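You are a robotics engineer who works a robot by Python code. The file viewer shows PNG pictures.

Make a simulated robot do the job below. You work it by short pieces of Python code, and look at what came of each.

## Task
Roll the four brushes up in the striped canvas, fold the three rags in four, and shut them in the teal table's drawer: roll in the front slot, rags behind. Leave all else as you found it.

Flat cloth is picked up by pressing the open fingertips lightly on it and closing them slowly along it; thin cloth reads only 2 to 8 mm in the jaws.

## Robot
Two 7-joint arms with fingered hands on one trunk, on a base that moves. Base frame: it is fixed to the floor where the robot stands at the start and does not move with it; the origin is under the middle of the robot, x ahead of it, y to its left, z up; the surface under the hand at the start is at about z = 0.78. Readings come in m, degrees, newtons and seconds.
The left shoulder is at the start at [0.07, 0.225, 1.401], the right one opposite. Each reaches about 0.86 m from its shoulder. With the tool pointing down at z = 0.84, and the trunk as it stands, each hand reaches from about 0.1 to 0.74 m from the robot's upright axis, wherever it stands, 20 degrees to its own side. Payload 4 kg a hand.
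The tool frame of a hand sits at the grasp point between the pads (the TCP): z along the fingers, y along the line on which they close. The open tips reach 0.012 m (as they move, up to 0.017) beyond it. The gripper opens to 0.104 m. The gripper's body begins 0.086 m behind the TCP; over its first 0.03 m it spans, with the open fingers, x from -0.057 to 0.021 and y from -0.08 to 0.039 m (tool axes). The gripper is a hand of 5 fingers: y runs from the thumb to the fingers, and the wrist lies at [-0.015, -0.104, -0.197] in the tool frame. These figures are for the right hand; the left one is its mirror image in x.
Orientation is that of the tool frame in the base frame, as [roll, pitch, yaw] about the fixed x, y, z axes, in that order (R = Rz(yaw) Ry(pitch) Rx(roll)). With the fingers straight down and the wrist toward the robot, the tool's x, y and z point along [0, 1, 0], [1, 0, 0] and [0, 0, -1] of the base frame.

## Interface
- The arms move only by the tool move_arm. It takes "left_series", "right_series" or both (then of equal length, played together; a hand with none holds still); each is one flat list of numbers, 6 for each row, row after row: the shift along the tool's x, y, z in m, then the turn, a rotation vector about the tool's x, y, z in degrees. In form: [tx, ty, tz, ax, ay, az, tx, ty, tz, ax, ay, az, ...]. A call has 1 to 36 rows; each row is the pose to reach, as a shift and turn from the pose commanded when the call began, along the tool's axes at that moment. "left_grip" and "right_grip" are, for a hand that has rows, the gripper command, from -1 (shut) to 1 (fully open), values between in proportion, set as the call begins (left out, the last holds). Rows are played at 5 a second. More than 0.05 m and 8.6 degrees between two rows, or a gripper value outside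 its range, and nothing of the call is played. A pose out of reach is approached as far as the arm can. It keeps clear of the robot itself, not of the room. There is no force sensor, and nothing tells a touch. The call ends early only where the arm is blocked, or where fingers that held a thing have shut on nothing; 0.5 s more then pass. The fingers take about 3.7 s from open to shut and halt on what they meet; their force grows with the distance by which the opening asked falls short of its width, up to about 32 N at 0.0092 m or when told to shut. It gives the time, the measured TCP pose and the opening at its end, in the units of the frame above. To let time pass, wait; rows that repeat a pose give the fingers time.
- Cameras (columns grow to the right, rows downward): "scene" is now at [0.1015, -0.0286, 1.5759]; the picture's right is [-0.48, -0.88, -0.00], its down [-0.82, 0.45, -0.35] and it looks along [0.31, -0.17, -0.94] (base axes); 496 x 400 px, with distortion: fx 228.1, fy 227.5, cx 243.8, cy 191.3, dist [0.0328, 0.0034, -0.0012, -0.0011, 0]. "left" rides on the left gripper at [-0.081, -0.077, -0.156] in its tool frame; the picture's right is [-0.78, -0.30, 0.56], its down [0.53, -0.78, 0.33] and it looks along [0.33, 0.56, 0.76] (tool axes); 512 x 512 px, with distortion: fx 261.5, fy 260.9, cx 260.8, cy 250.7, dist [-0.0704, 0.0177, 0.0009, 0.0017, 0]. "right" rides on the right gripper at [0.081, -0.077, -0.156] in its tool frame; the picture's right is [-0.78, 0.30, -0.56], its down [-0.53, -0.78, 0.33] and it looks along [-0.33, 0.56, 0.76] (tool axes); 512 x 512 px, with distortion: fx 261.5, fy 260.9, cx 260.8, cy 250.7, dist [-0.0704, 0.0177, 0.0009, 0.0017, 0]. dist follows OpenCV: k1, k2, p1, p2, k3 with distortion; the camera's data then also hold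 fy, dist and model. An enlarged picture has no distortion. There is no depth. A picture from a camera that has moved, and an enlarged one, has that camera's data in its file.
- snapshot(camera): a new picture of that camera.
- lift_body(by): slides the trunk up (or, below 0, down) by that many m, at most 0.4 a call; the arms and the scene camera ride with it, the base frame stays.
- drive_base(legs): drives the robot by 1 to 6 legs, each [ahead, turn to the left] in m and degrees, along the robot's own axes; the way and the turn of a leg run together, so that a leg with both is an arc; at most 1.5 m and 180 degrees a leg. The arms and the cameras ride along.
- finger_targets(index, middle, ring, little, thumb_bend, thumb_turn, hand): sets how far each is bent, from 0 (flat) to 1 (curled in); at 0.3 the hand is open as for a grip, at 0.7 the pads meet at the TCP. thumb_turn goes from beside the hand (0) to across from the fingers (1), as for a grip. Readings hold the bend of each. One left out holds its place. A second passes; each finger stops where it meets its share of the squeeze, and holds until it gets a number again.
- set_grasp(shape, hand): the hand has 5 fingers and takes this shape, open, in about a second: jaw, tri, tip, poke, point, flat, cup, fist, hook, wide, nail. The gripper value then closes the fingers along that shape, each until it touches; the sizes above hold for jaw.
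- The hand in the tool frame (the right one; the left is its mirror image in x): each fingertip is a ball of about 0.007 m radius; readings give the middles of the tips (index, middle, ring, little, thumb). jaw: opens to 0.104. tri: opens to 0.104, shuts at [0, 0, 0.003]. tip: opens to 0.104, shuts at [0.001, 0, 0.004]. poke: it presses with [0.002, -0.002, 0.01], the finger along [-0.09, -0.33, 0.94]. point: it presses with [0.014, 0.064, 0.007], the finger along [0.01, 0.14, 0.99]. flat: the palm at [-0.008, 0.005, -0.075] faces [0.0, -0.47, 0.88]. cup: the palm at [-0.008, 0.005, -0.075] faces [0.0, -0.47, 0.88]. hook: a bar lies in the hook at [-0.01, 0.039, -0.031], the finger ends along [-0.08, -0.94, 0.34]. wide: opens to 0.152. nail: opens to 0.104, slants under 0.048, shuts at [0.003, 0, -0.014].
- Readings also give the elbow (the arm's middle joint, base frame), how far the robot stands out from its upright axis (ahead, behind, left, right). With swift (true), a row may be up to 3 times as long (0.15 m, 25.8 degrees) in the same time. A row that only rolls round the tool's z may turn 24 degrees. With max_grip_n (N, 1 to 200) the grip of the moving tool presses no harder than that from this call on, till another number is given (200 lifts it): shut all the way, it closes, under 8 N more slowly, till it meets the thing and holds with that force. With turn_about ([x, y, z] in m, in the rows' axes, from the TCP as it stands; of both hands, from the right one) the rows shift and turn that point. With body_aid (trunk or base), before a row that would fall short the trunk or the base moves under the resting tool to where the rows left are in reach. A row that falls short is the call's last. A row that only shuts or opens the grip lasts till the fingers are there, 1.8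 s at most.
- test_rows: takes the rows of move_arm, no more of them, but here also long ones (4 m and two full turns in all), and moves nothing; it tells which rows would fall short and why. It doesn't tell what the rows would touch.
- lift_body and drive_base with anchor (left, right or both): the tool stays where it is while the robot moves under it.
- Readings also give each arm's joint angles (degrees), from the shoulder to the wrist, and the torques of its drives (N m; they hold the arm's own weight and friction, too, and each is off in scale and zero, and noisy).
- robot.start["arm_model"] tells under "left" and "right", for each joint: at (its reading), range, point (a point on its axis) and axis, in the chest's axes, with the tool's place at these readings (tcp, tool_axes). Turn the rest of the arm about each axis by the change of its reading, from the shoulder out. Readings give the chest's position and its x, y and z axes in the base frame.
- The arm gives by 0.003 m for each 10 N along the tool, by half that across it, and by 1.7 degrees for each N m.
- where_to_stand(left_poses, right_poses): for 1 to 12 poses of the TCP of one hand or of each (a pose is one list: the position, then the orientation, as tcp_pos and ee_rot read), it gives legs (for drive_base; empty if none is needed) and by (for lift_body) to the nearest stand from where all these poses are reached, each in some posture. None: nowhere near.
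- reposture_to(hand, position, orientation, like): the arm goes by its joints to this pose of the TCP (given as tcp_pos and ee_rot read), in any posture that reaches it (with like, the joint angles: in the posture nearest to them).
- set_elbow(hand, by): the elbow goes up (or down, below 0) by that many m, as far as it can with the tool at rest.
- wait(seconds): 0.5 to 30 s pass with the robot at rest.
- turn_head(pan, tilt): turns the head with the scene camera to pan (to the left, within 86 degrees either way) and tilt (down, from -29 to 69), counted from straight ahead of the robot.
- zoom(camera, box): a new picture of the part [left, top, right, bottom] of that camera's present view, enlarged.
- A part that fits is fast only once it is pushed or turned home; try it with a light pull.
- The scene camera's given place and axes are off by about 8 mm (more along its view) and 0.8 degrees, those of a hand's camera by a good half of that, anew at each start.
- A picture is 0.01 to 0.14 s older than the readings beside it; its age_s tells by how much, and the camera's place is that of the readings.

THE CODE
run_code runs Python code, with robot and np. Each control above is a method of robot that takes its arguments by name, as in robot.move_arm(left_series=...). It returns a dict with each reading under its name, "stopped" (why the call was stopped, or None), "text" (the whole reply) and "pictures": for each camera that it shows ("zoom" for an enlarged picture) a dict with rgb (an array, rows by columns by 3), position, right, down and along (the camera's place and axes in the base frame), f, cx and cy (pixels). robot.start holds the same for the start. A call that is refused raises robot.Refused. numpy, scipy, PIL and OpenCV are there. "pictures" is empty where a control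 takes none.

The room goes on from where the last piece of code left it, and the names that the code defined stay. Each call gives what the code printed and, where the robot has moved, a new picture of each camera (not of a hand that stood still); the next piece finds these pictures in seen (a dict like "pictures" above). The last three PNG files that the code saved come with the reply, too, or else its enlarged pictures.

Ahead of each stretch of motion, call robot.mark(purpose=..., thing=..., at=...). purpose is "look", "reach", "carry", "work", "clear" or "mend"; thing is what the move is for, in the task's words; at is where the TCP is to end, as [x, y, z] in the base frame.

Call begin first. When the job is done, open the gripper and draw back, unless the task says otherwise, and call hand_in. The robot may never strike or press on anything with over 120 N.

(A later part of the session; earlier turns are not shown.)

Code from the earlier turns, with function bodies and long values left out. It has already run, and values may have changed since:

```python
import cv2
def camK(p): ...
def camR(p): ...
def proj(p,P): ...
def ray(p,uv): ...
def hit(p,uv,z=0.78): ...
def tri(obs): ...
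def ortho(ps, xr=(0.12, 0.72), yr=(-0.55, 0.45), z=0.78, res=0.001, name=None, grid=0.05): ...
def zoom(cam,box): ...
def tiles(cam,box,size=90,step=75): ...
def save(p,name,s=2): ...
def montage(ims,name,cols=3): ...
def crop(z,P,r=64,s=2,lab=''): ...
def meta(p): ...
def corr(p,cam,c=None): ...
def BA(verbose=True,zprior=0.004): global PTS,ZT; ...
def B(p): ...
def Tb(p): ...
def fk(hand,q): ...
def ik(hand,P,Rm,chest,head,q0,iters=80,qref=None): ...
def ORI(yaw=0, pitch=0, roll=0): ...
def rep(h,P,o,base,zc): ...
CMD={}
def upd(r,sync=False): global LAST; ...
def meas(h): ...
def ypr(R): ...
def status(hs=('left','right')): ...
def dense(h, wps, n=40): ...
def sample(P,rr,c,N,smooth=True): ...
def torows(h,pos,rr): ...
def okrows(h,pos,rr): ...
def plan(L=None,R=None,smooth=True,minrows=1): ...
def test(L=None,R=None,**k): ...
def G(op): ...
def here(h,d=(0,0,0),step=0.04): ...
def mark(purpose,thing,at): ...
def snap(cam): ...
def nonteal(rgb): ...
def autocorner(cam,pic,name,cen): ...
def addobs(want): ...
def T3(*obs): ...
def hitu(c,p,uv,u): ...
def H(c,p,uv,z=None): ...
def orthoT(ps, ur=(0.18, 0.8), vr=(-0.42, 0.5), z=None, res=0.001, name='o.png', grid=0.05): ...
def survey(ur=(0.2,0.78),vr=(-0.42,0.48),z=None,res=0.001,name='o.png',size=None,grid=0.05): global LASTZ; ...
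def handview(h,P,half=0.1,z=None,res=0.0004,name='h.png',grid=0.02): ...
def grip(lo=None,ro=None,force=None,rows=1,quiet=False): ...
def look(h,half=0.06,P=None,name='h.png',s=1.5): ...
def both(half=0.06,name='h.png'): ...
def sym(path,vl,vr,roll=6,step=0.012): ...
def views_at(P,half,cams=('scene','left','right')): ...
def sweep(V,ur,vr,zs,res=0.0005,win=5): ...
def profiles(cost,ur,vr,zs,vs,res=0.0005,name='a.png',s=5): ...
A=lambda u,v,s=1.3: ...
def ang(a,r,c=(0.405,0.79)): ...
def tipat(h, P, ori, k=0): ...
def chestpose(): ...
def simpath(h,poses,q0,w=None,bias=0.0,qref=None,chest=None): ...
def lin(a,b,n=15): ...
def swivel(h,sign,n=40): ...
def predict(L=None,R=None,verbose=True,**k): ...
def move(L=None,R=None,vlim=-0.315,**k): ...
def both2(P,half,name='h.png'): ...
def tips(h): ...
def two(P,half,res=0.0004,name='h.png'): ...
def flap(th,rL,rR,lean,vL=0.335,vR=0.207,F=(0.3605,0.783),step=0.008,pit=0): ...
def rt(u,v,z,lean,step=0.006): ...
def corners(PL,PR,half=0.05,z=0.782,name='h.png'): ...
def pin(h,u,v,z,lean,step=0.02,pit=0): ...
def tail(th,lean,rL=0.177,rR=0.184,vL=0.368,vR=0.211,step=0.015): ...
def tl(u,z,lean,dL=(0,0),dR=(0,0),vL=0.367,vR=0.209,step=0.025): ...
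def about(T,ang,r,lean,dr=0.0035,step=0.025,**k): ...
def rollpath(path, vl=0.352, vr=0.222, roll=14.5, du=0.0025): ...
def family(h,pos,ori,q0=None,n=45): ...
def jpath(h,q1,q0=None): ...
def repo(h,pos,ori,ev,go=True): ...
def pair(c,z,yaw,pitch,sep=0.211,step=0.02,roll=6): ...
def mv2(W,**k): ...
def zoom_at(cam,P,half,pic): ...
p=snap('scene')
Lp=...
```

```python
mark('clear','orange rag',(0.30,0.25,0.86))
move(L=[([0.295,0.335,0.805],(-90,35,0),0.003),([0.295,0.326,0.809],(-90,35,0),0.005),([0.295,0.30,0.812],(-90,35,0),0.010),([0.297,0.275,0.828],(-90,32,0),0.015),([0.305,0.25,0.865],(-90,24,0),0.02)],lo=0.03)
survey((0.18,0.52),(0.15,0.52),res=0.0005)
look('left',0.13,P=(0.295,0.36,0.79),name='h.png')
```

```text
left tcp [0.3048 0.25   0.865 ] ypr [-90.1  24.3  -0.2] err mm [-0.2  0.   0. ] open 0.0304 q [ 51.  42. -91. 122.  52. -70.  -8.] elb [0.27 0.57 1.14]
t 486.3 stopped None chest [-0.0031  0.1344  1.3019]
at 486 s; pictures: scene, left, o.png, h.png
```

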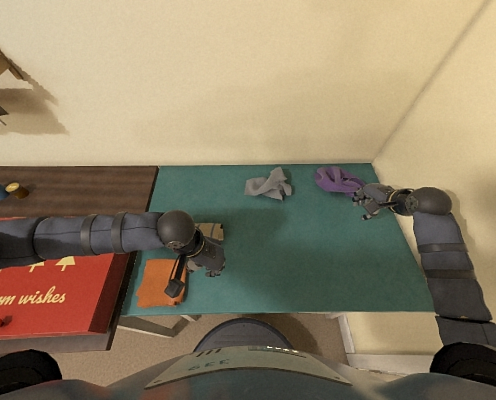

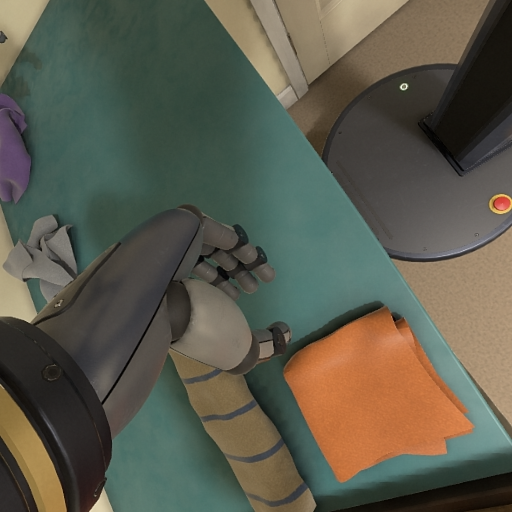

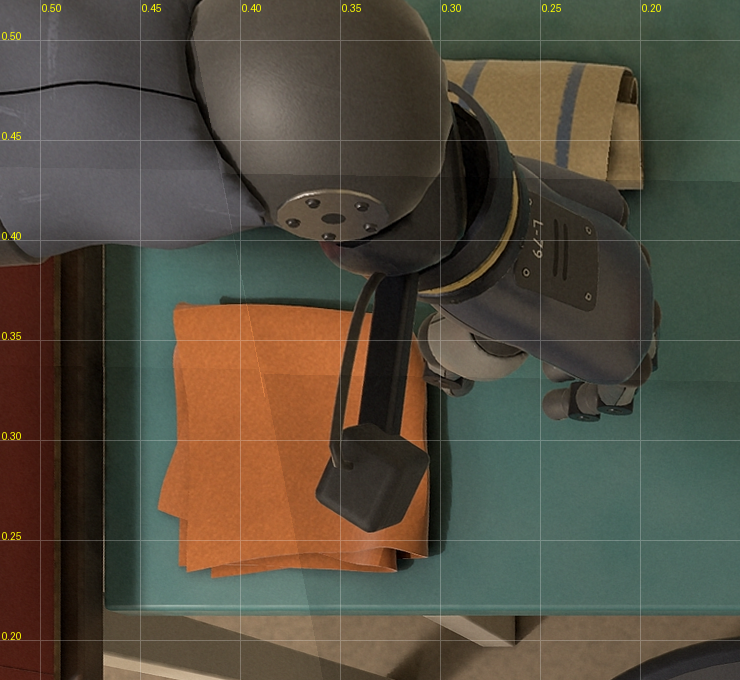

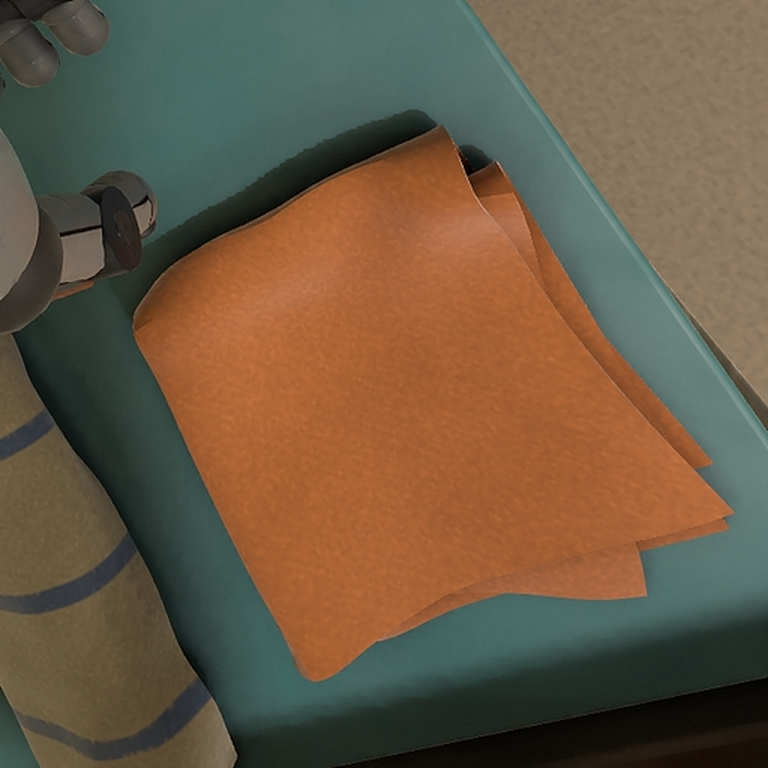

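```python
P=(0.65,0.04,0.79)
zs=look('scene',0.12,P=P,name='s.png',s=2)
survey((0.53,0.77),(-0.09,0.17),res=0.0003,grid=0.02,z=0.785)
zr=look('right',0.13,P=P,name='h.png',s=1.8)
```

```text
at 486 s; pictures: s.png, o.png, h.png
```

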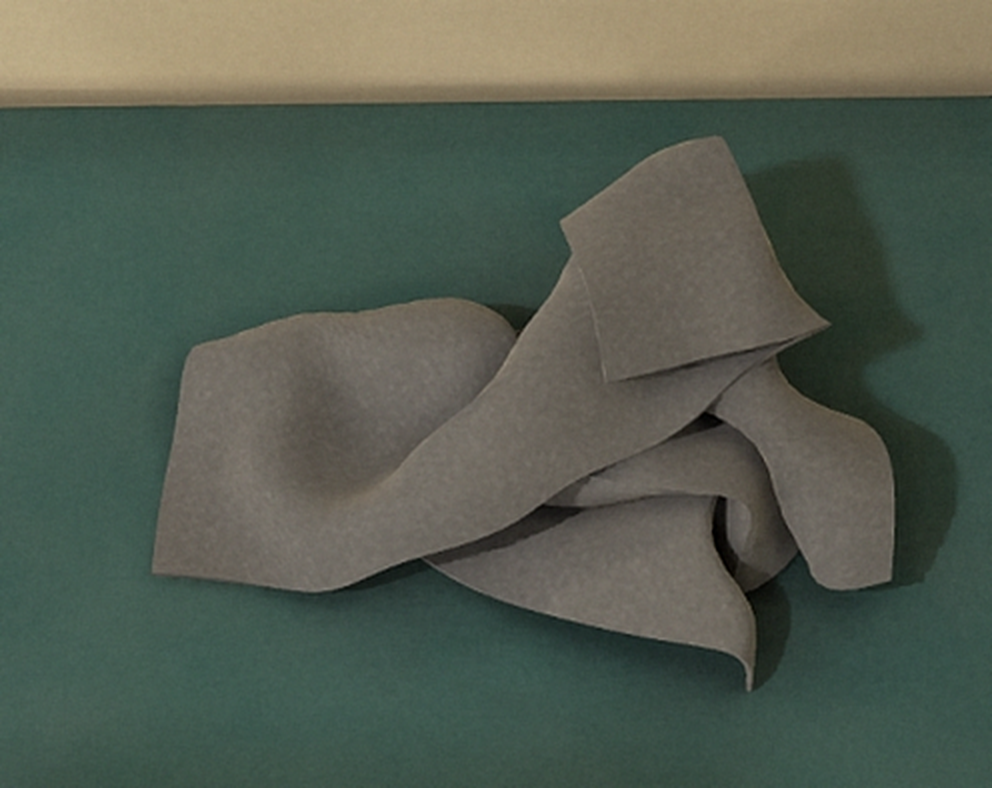

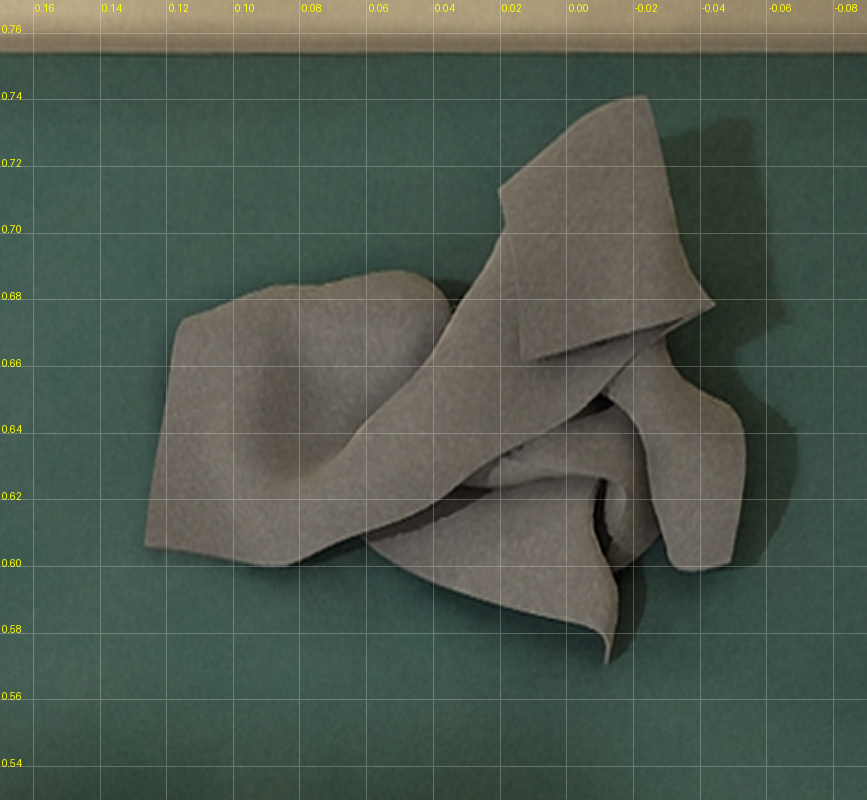

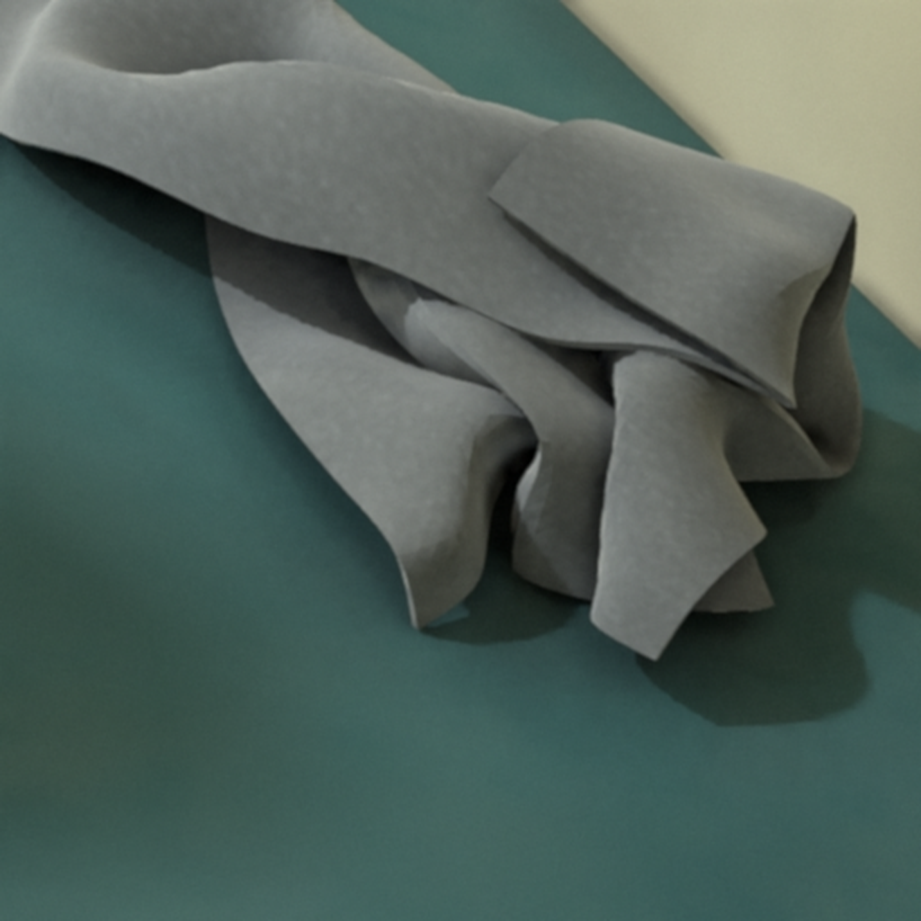

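```python
for n,a,b in (('Dtip',(750,690),(415,628)),('curl',(738,655),(393,548)),('B',(607,380),(490,190)),('C',(892,579),(655,660)),('arch',(712,497),(520,417))):
    print(n,T3(('scene',zs,np.array(a)/2),('right',zr,np.array(b)/1.8)))
zl=look('left',0.13,P=(0.63,0.07,0.79),name='h.png',s=1.8)
zr2=look('right',0.09,P=(0.63,0.10,0.79),name='b.png',s=1.8)
```

```text
Dtip (array([ 0.5725, -0.0125,  0.782 ]), [0.0001, 0.0001])
curl (array([ 0.5729, -0.0078,  0.7968]), [0.0001, 0.0001])
B (array([0.6304, 0.0203, 0.8267]), [0.0003, 0.0003])
C (array([ 0.5944, -0.0465,  0.7952]), [0.0001, 0.0001])
arch (array([ 0.6092, -0.0041,  0.8083]), [0.0002, 0.0002])
at 486 s; pictures: h.png, b.png
```

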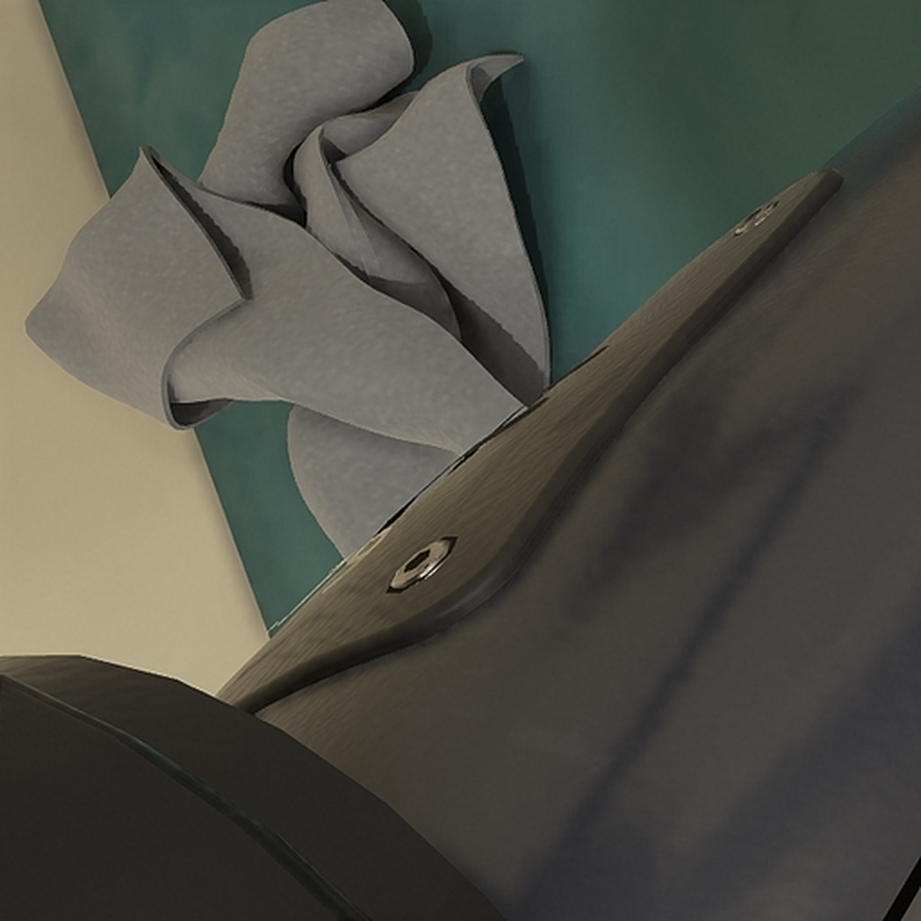

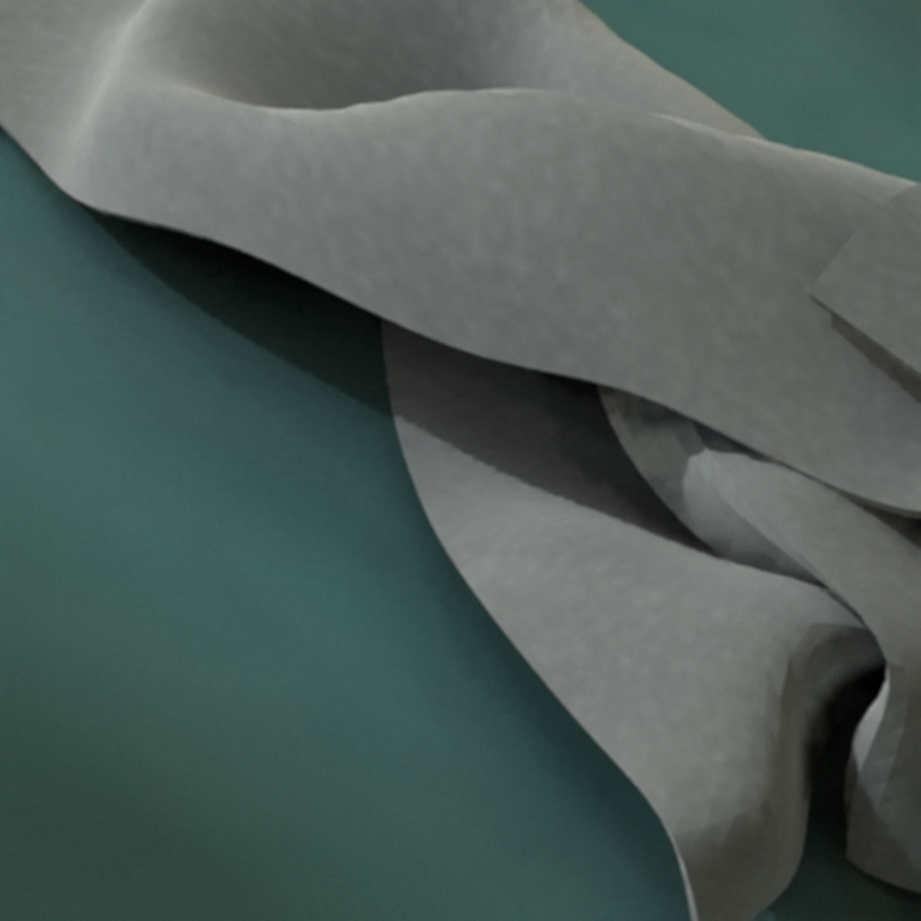

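```python
print('A',H('scene',zs,np.array((152,572))/2))
oL=(-14,-2,-5);oR=(78,-2,-7)
Lp=[([0.47,0.19,0.885],(-50,8,-2),0.04),([0.61,0.122,0.865],(-17,-2,-5),0.035),([0.634,0.110,0.835],oL,0.02)]
Rp=[([0.52,-0.12,0.885],(42,0,-3),0.04),([0.572,-0.015,0.865],(75,-2,-7),0.035),([0.584,-0.002,0.835],oR,0.02)]
r=test(Lp+[([0.634,0.110,0.791],oL,0.02)],Rp+[([0.585,0.0,0.791],oR,0.02)])
predict(Lp+[([0.634,0.110,0.791],oL,0.02)],Rp+[([0.585,0.0,0.791],oR,0.02)],True)
```

```text
A [[0.6084 0.1266 0.7817]]
rows 16 every row is in reach
left fingertips at the last pose, as now bent (base frame): [[0.661, -0.013, 0.787], [0.668, 0.003, 0.786], [0.674, 0.018, 0.788], [0.683, 0.032, 0.799], [0.622, 0.011, 0.786]]
right fingertips at the last pose, as now bent (base frame): [[0.58, -0.074, 0.787], [0.596, -0.08, 0.789], [0.61, -0.086, 0.795], [0.624, -0.09, 0.809], [0.568, -0.122, 0.787]]
left end q [ 47.   4. -69.  50.  23. -40.  45.] elbow end [0.31 0.36 1.08] v range [0.363 0.567] zmin 1.08 wrist v min 0.168 wrist zmin 0.983
right end q [ 32.  14. -25.  57.  61. -64. -78.] elbow end [ 0.25 -0.16  1.04] v range [-0.252 -0.165] zmin 1.009 wrist v min -0.251 wrist zmin 0.985
at 486 s; pictures: scene
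```

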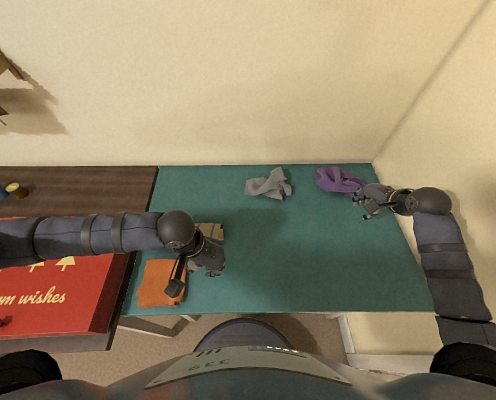

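```python
print([j['range'] for j in robot.start['arm_model']['right']['joints']] if 'joints' in robot.start['arm_model']['right'] else robot.start['arm_model']['right'])
L1=Lp+[([0.634,0.110,0.791],oL,0.04)];R1=Rp+[([0.585,0.0,0.791],oR,0.04)]
L2=[([0.61,0.135,0.87],(-35,0,0),0.04),([0.575,0.145,0.97],(-60,-5,20),0.04),([0.57,0.14,1.045],(-70,-5,35),0.04)]
R2=[([0.55,-0.04,0.87],(75,0,-10),0.04),([0.555,-0.055,0.97],(72,-5,-25),0.04),([0.57,-0.06,1.045],(70,-5,-35),0.04)]
r=test(L1+L2,R1+R2);predict(L1+L2,R1+R2,True)
```

```text
{'at': [-41.21, 16.3, 15.37, 122.55, 25.35, -47.39, -4.96], 'range': [[-66.0, 170.0], [-23.0, 147.0], [-147.0, 147.0], [2.0, 144.0], [-164.0, 164.0], [-115.0, 115.0], [-172.0, 172.0]], 'point': [[0.0699, -0.1549, 0.0001], [0.0699, -0.2249, 0.0001], [0.0073, -0.2527, -0.0714], [-0.1233, -0.3226, -0.2498], [-0.0271, -0.3363, -0.2781], [0.1822, -0.3497, -0.2991], [0.2153, -0.3497, -0.3431]], 'axis': [[0.0, -1.0, 0.0001], [-0.7523, 0.0001, 0.6588], [-0.6324, -0.2807, -0.722], [-0.0211, -0.9255, 0.3782], [0.993, -0.0634, -0.0999], [-0.0689, -0.9963, -0.0523], [0.6015, 0.0003, -0.7989]], 'slides': [False, False, False, False, False, False, False], 'tcp': [0.2866, -0.3347, -0.4964], 'tool_axes': [[-0.0002, 1.0, 0.0003], [1.0, 0.0002, -0.0004], [-0.0004, 0.0003, -1.0]]}
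rows 23 every row is in reach
left fingertips at the last pose, as now bent (base frame): [[0.587, 0.019, 1.039], [0.6, 0.023, 1.049], [0.611, 0.026, 1.062], [0.617, 0.026, 1.081], [0.583, 0.065, 1.04]]
right fingertips at the last pose, as now bent (base frame): [[0.562, -0.133, 1.04], [0.573, -0.14, 1.05], [0.582, -0.147, 1.062], [0.588, -0.149, 1.082], [0.541, -0.178, 1.04]]
left end q [ 66.  31. -79. 109.  32. -56.   5.] elbow end [0.34 0.51 1.19] v range [0.368 0.567] zmin 1.083 wrist v min 0.168 wrist zmin 0.986
right end q [ 23.  31. -16. 114.  47. -70. -50.] elbow end [ 0.2  -0.26  1.05] v range [-0.259 -0.168] zmin 1.009 wrist v min -0.251 wrist zmin 0.989
at 486 s; pictures: scene
```

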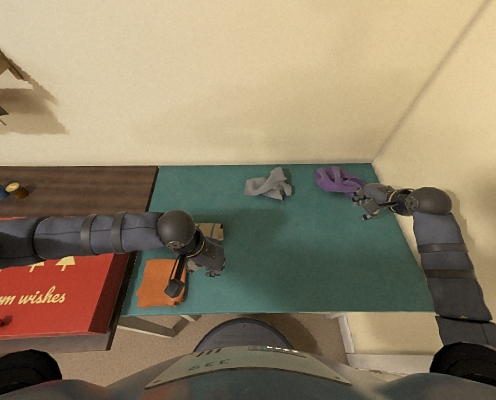

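```python
mark('reach','grey rag corners',(0.634,0.110,0.791))
move(L=Lp,R=Rp,lo=0.03,ro=0.035)
print(tips('left').round(4));print(tips('right').round(4))
montage([cv2.resize(look('left',0.07,P=(0.63,0.108,0.79),name=None)['rgb'],None,fx=1.4,fy=1.4,interpolation=cv2.INTER_CUBIC),cv2.resize(look('right',0.07,P=(0.585,0.0,0.795),name=None)['rgb'],None,fx=1.4,fy=1.4,interpolation=cv2.INTER_CUBIC)],'h.png',2)
```

```text
left tcp [0.6334 0.1105 0.8335] ypr [-14.   -1.7  -4.9] err mm [-0.6  0.5 -1.5] open 0.0304 q [ 48.   7. -67.  60.  24. -48.  45.] elb [0.32 0.38 1.09]
right tcp [ 0.584  -0.0014  0.8352] ypr [77.9 -2.  -6.9] err mm [-0.   0.6  0.2] open 0.0325 q [ 32.  17. -25.  66.  60. -69. -72.] elb [ 0.25 -0.18  1.04]
t 489.4 stopped None chest [-0.0032  0.1344  1.3015]
[[0.6536 0.0993 0.8303]
 [0.6574 0.1156 0.8299]
 [0.6611 0.1306 0.8317]
 [0.6674 0.1473 0.842 ]
 [0.6113 0.1153 0.83  ]]
[[ 0.5839  0.0235  0.8314]
 [ 0.6005  0.0206  0.833 ]
 [ 0.6161  0.0173  0.8399]
 [ 0.6294  0.0162  0.8533]
 [ 0.5795 -0.0259  0.8307]]
at 489 s; pictures: scene, right, left, h.png
```

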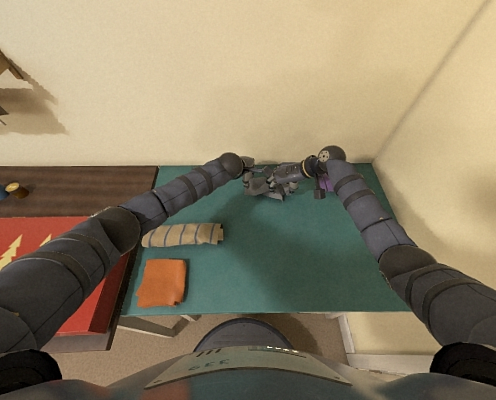

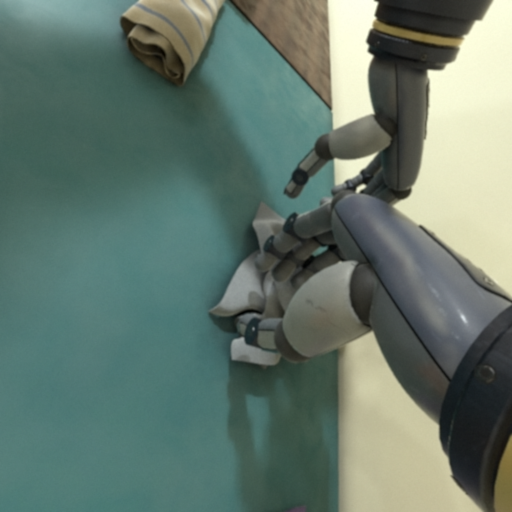

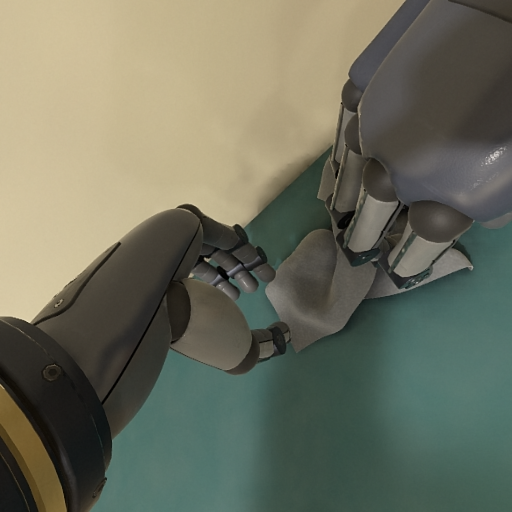

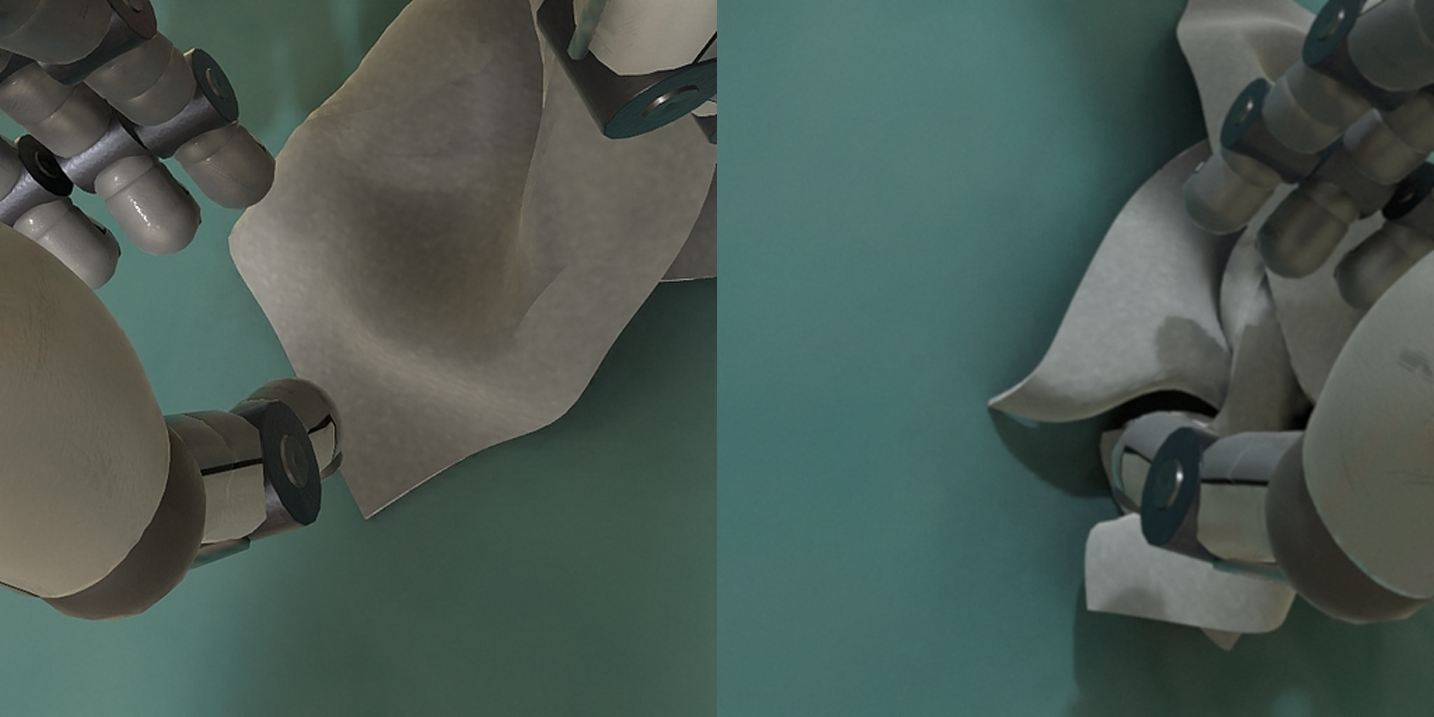

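```python
oR=(78,-3,-17)
move(L=[([0.636,0.108,0.805],oL,0.015),([0.636,0.108,0.7912],oL,0.005)],R=[([0.586,0.0,0.805],oR,0.015),([0.586,0.0,0.7918],oR,0.005)])
print(tips('left').round(4));print(tips('right').round(4))
def pairlook(PL,PR,half=0.07,name='h.png'):
    montage([cv2.resize(look('left',half,P=PL,name=None)['rgb'],None,fx=1.4,fy=1.4,interpolation=cv2.INTER_CUBIC),cv2.resize(look('right',half,P=PR,name=None)['rgb'],None,fx=1.4,fy=1.4,interpolation=cv2.INTER_CUBIC)],name,2)
pairlook((0.63,0.108,0.79),(0.585,0.0,0.795),0.06)
```

```text
left tcp [0.635  0.1078 0.7935] ypr [-14.1  -1.9  -4.9] err mm [-1.  -0.2  2.3] open 0.0307 q [ 47.   3. -69.  49.  23. -40.  45.] elb [0.31 0.36 1.08]
right tcp [ 0.5855 -0.0001  0.7939] ypr [ 77.8  -2.8 -17.1] err mm [-0.5 -0.1  2.1] open 0.0332 q [ 26.  16. -25.  67.  58. -56. -80.] elb [ 0.22 -0.17  1.02]
t 490.7 stopped None chest [-0.0049  0.1344  1.3021]
[[0.6552 0.0965 0.7903]
 [0.659  0.1128 0.79  ]
 [0.6627 0.1279 0.7918]
 [0.669  0.1446 0.8021]
 [0.6129 0.1127 0.7899]]
[[ 0.5864  0.0248  0.7895]
 [ 0.6024  0.0218  0.7942]
 [ 0.6165  0.0186  0.8037]
 [ 0.6272  0.0176  0.8193]
 [ 0.5819 -0.0246  0.7905]]
at 491 s; pictures: scene, right, left, h.png
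```

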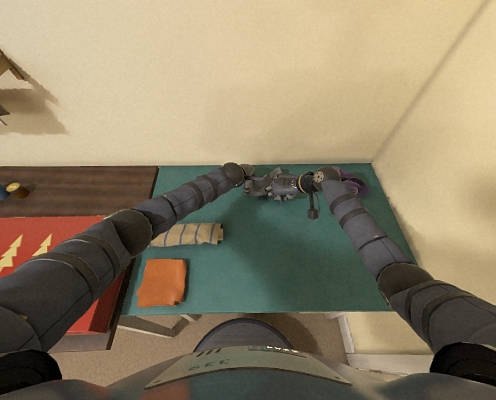

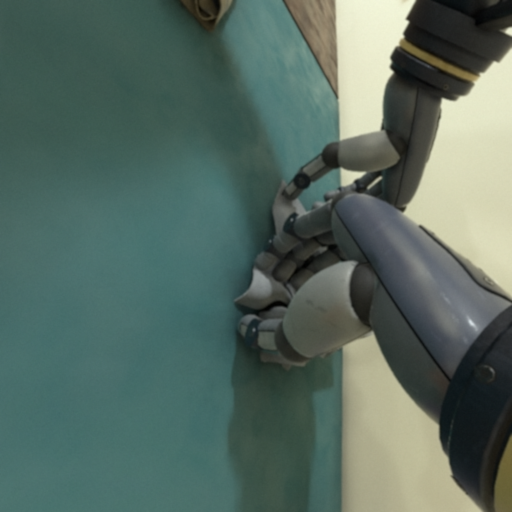

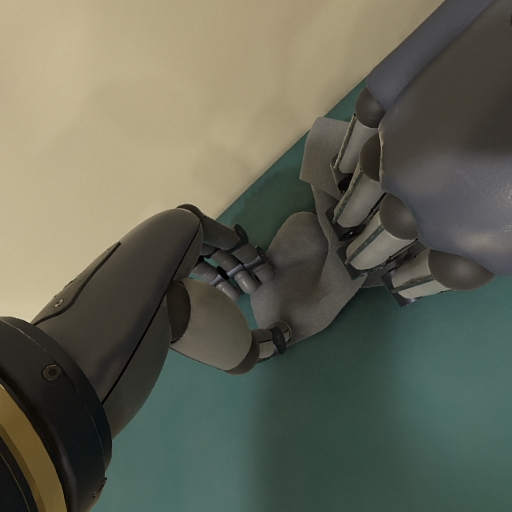

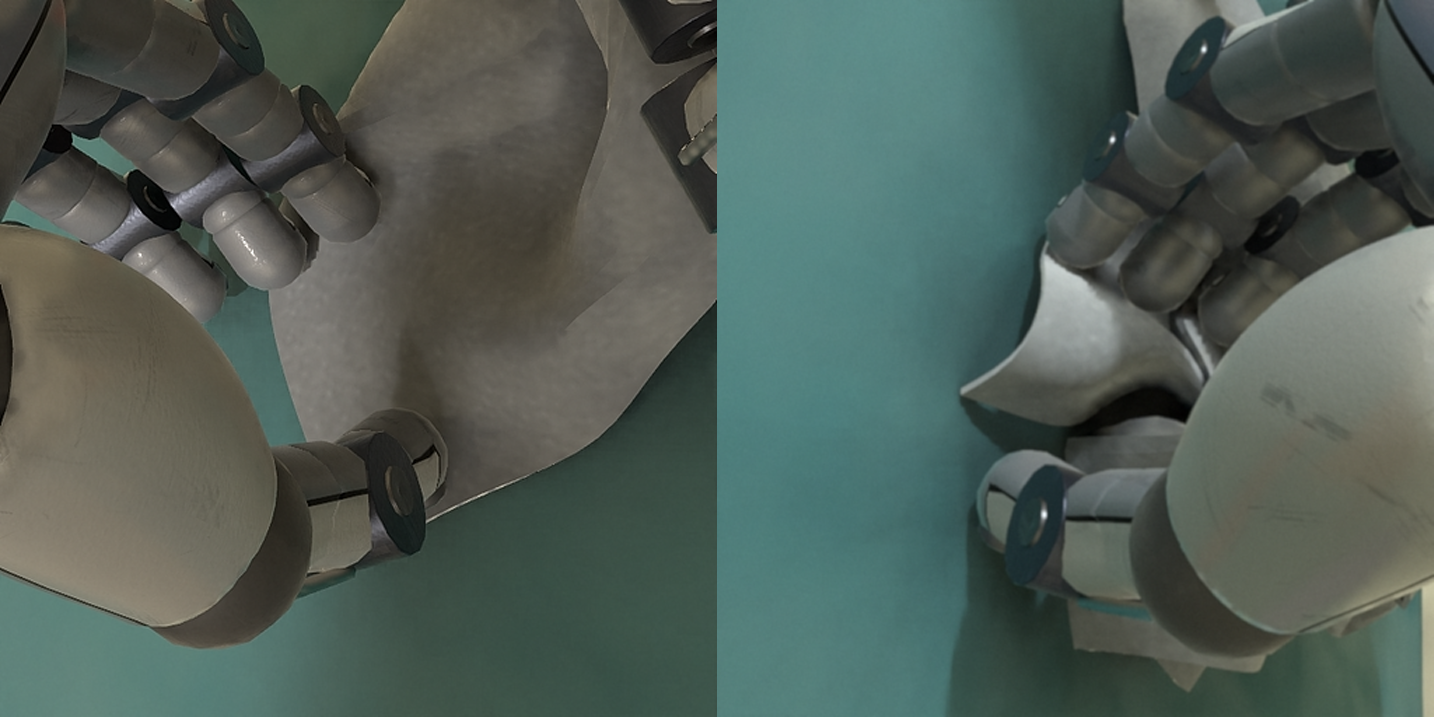

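```python
e=np.array([np.cos(np.radians(-14)),np.sin(np.radians(-14)),0])
pL=Tb(CMD['left'][0]);pR=Tb(CMD['right'][0])
move(L=[(pL+e*0.013,oL,0.0022)],R=[(pR+np.array([0,0.002,0]),oR,0.0022)],lo=0,ro=0,force=12,minrows=6)
grip(0,0,12,rows=2)
pairlook((0.645,0.105,0.79),(0.585,0.0,0.795),0.06)
```

```text
left tcp [0.647  0.1041 0.7936] ypr [-14.1  -1.8  -5. ] err mm [-1.6 -0.8  2.4] open 0.0 q [ 49.   1. -68.  44.  26. -38.  42.] elb [0.32 0.34 1.09]
right tcp [0.5857 0.0019 0.794 ] ypr [ 77.8  -2.9 -17. ] err mm [-0.3 -0.1  2.2] open 0.0 q [ 26.  16. -25.  67.  58. -56. -79.] elb [ 0.22 -0.17  1.02]
t 494.0 stopped None chest [-0.0048  0.1345  1.3019]
left open 0.0 err [-1.6 -0.8  2.4] tips [[-5.0, 2.2, 3.9], [9.9, 1.3, 4.4], [26.5, -0.6, 0.0], [42.9, 1.5, -12.4], [0.0, -11.2, 4.1]] t 494.4
right open 0.0 err [-0.5 -0.   2.2] tips [[5.0, 3.2, 3.5], [-11.4, 4.6, 5.3], [-27.3, 0.8, -0.4], [-42.8, 1.9, -12.3], [-1.2, -8.7, 3.9]] t 494.4
at 494 s; pictures: scene, right, left, h.png
```

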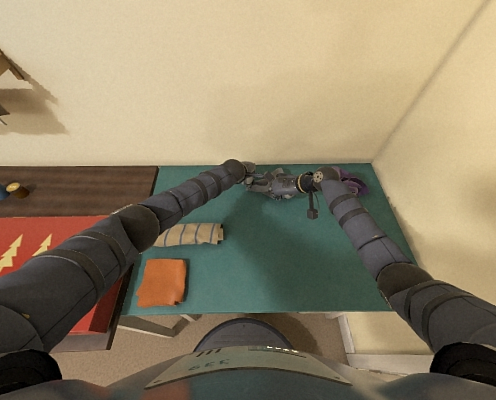

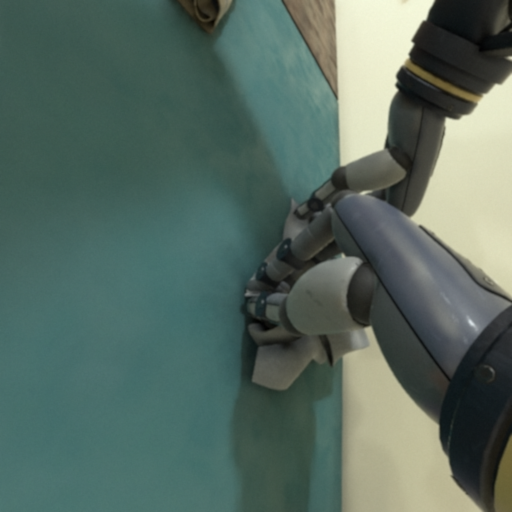

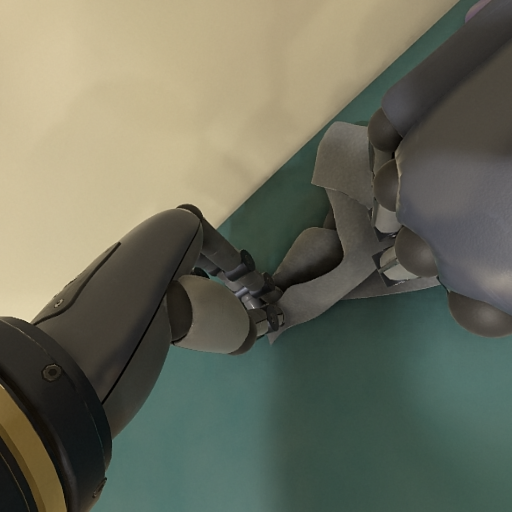

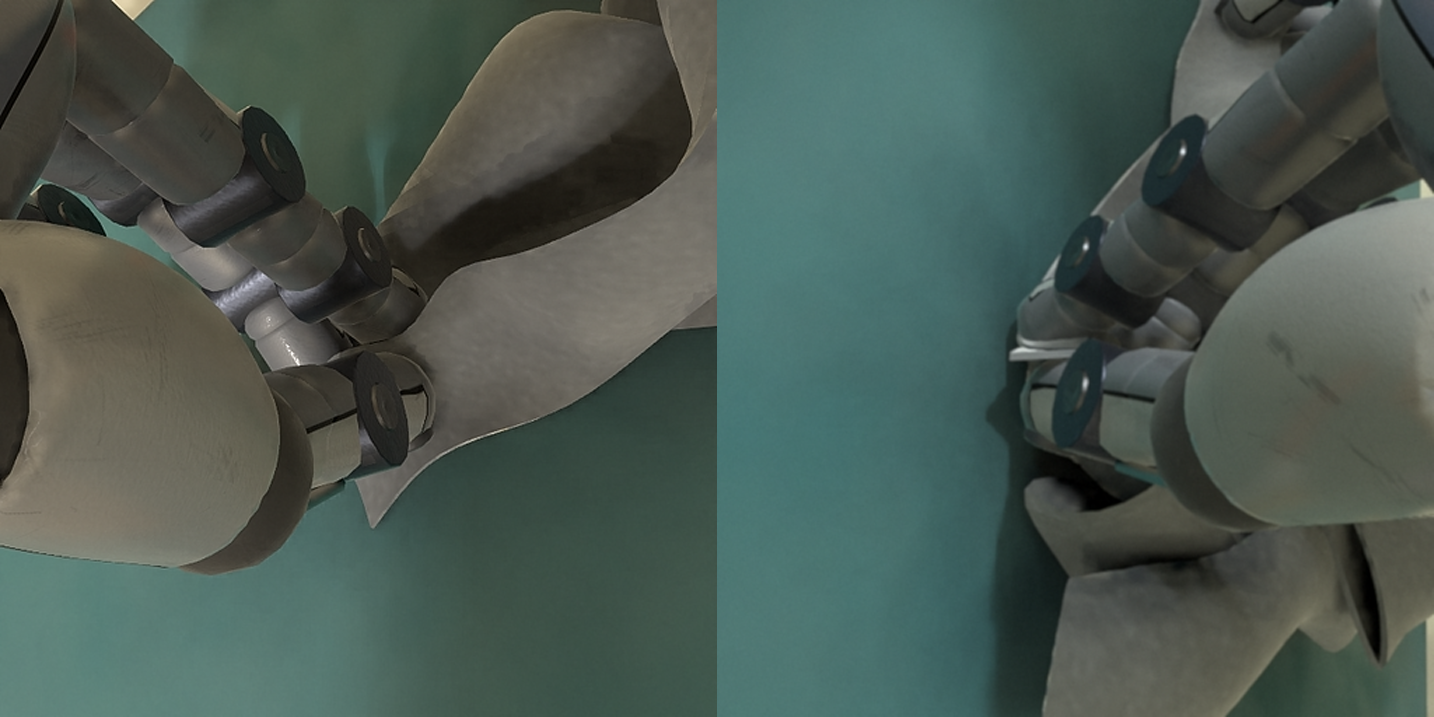

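```python
mark('work','spread the grey rag',(0.57,0.11,1.04))
L2=[([0.64,0.106,0.815],(-18,-2,-4),0.012),([0.615,0.112,0.865],(-36,-3,4),0.022),([0.585,0.115,0.93],(-58,-5,16),0.025)]
R2=[([0.58,-0.003,0.815],(78,-3,-17),0.012),([0.565,-0.012,0.865],(78,-3,-20),0.022),([0.56,-0.02,0.93],(78,-5,-26),0.025)]
move(L=L2,R=R2)
both2((0.58,0.045,0.87),0.15)
z=look('scene',0.16,P=(0.58,0.045,0.87),name='s.png',s=1.8)
```

```text
left tcp [0.5846 0.1153 0.9286] ypr [-57.9  -4.9  15.7] err mm [-0.4  0.3 -1.4] open 0.0 q [ 58.  22. -79.  88.  38. -47.  11.] elb [0.34 0.47 1.14]
right tcp [ 0.5599 -0.0201  0.9295] ypr [ 78.   -5.2 -25.9] err mm [-0.1 -0.1 -0.5] open 0.0 q [ 19.  26. -20.  99.  54. -65. -65.] elb [ 0.18 -0.23  1.02]
t 496.8 stopped None chest [-0.0028  0.1345  1.3013]
at 497 s; pictures: scene, right, left, h.png, s.png
```

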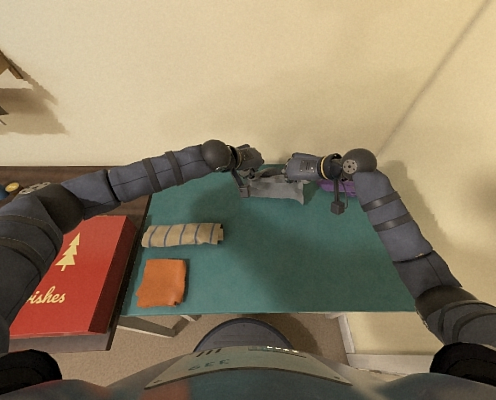

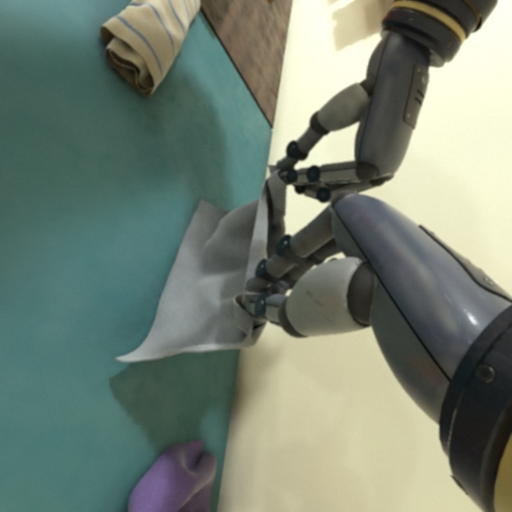

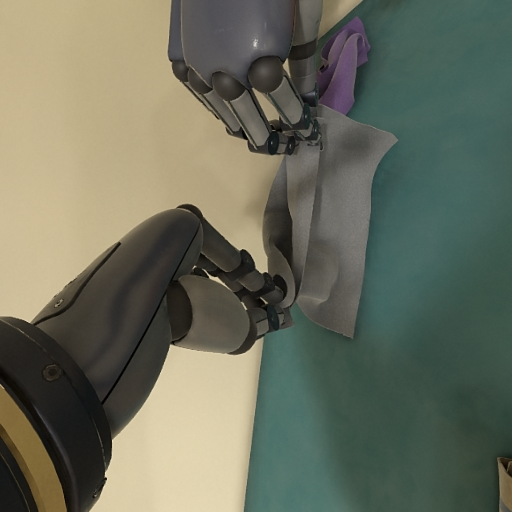

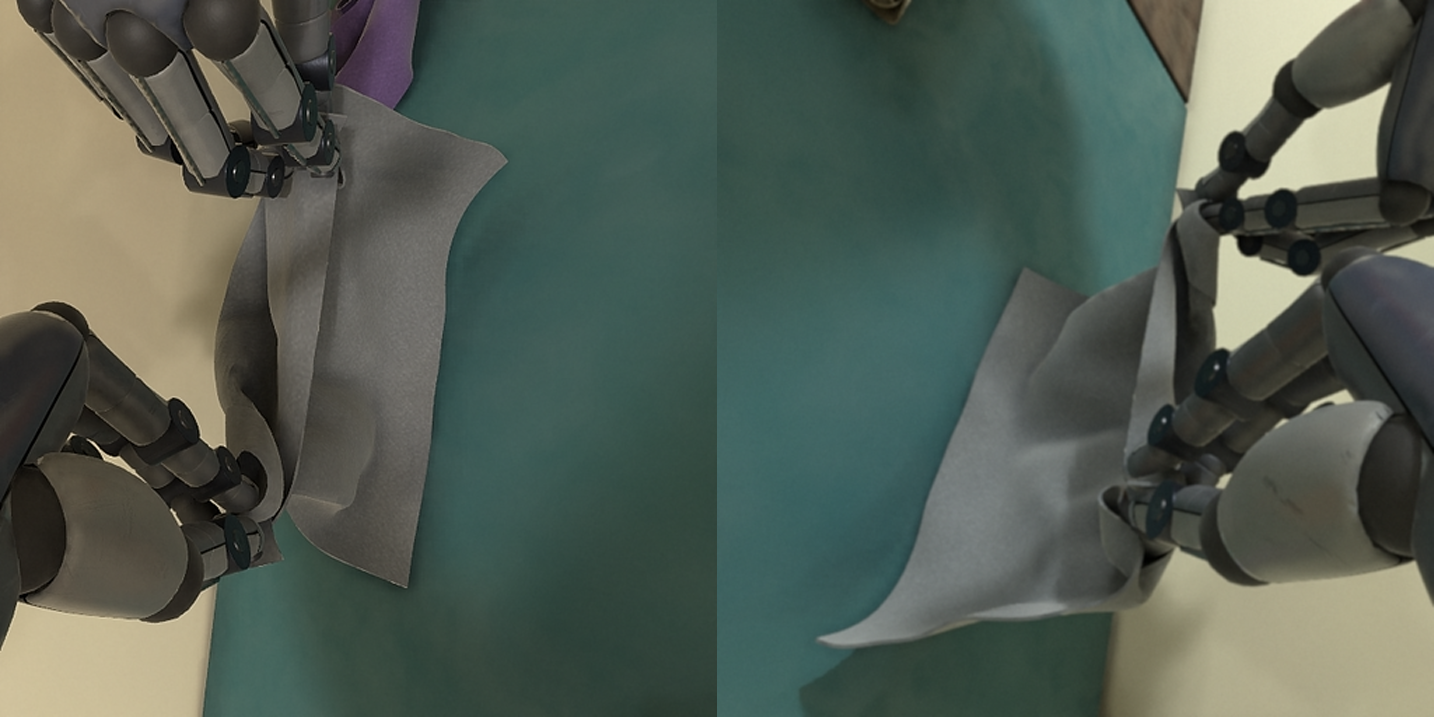

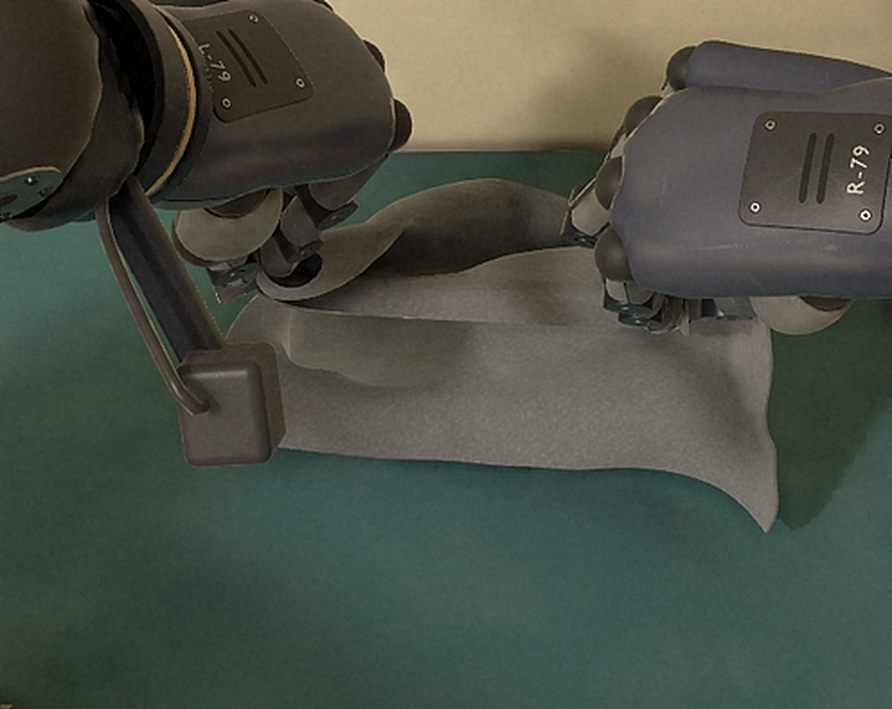

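```python
PL=Tb(CMD['left'][0]);PR=Tb(CMD['right'][0])
ims=[cv2.resize(look(c,hf,P=P,name=None)['rgb'],(620,620) if c!='scene' else (620,500),interpolation=cv2.INTER_CUBIC) for c,hf,P in (('left',0.055,PL+[0.005,-0.02,-0.01]),('right',0.06,PL+[0,-0.02,-0.01]),('right',0.05,PR+[0.01,0,-0.01]),('left',0.06,PR+[0.01,0,-0.01]))]
montage(ims,'h.png',2)
z=look('scene',0.07,P=PL+[0.005,-0.03,-0.01],name='s.png',s=1.8)
```

```text
at 497 s; pictures: h.png, s.png
```

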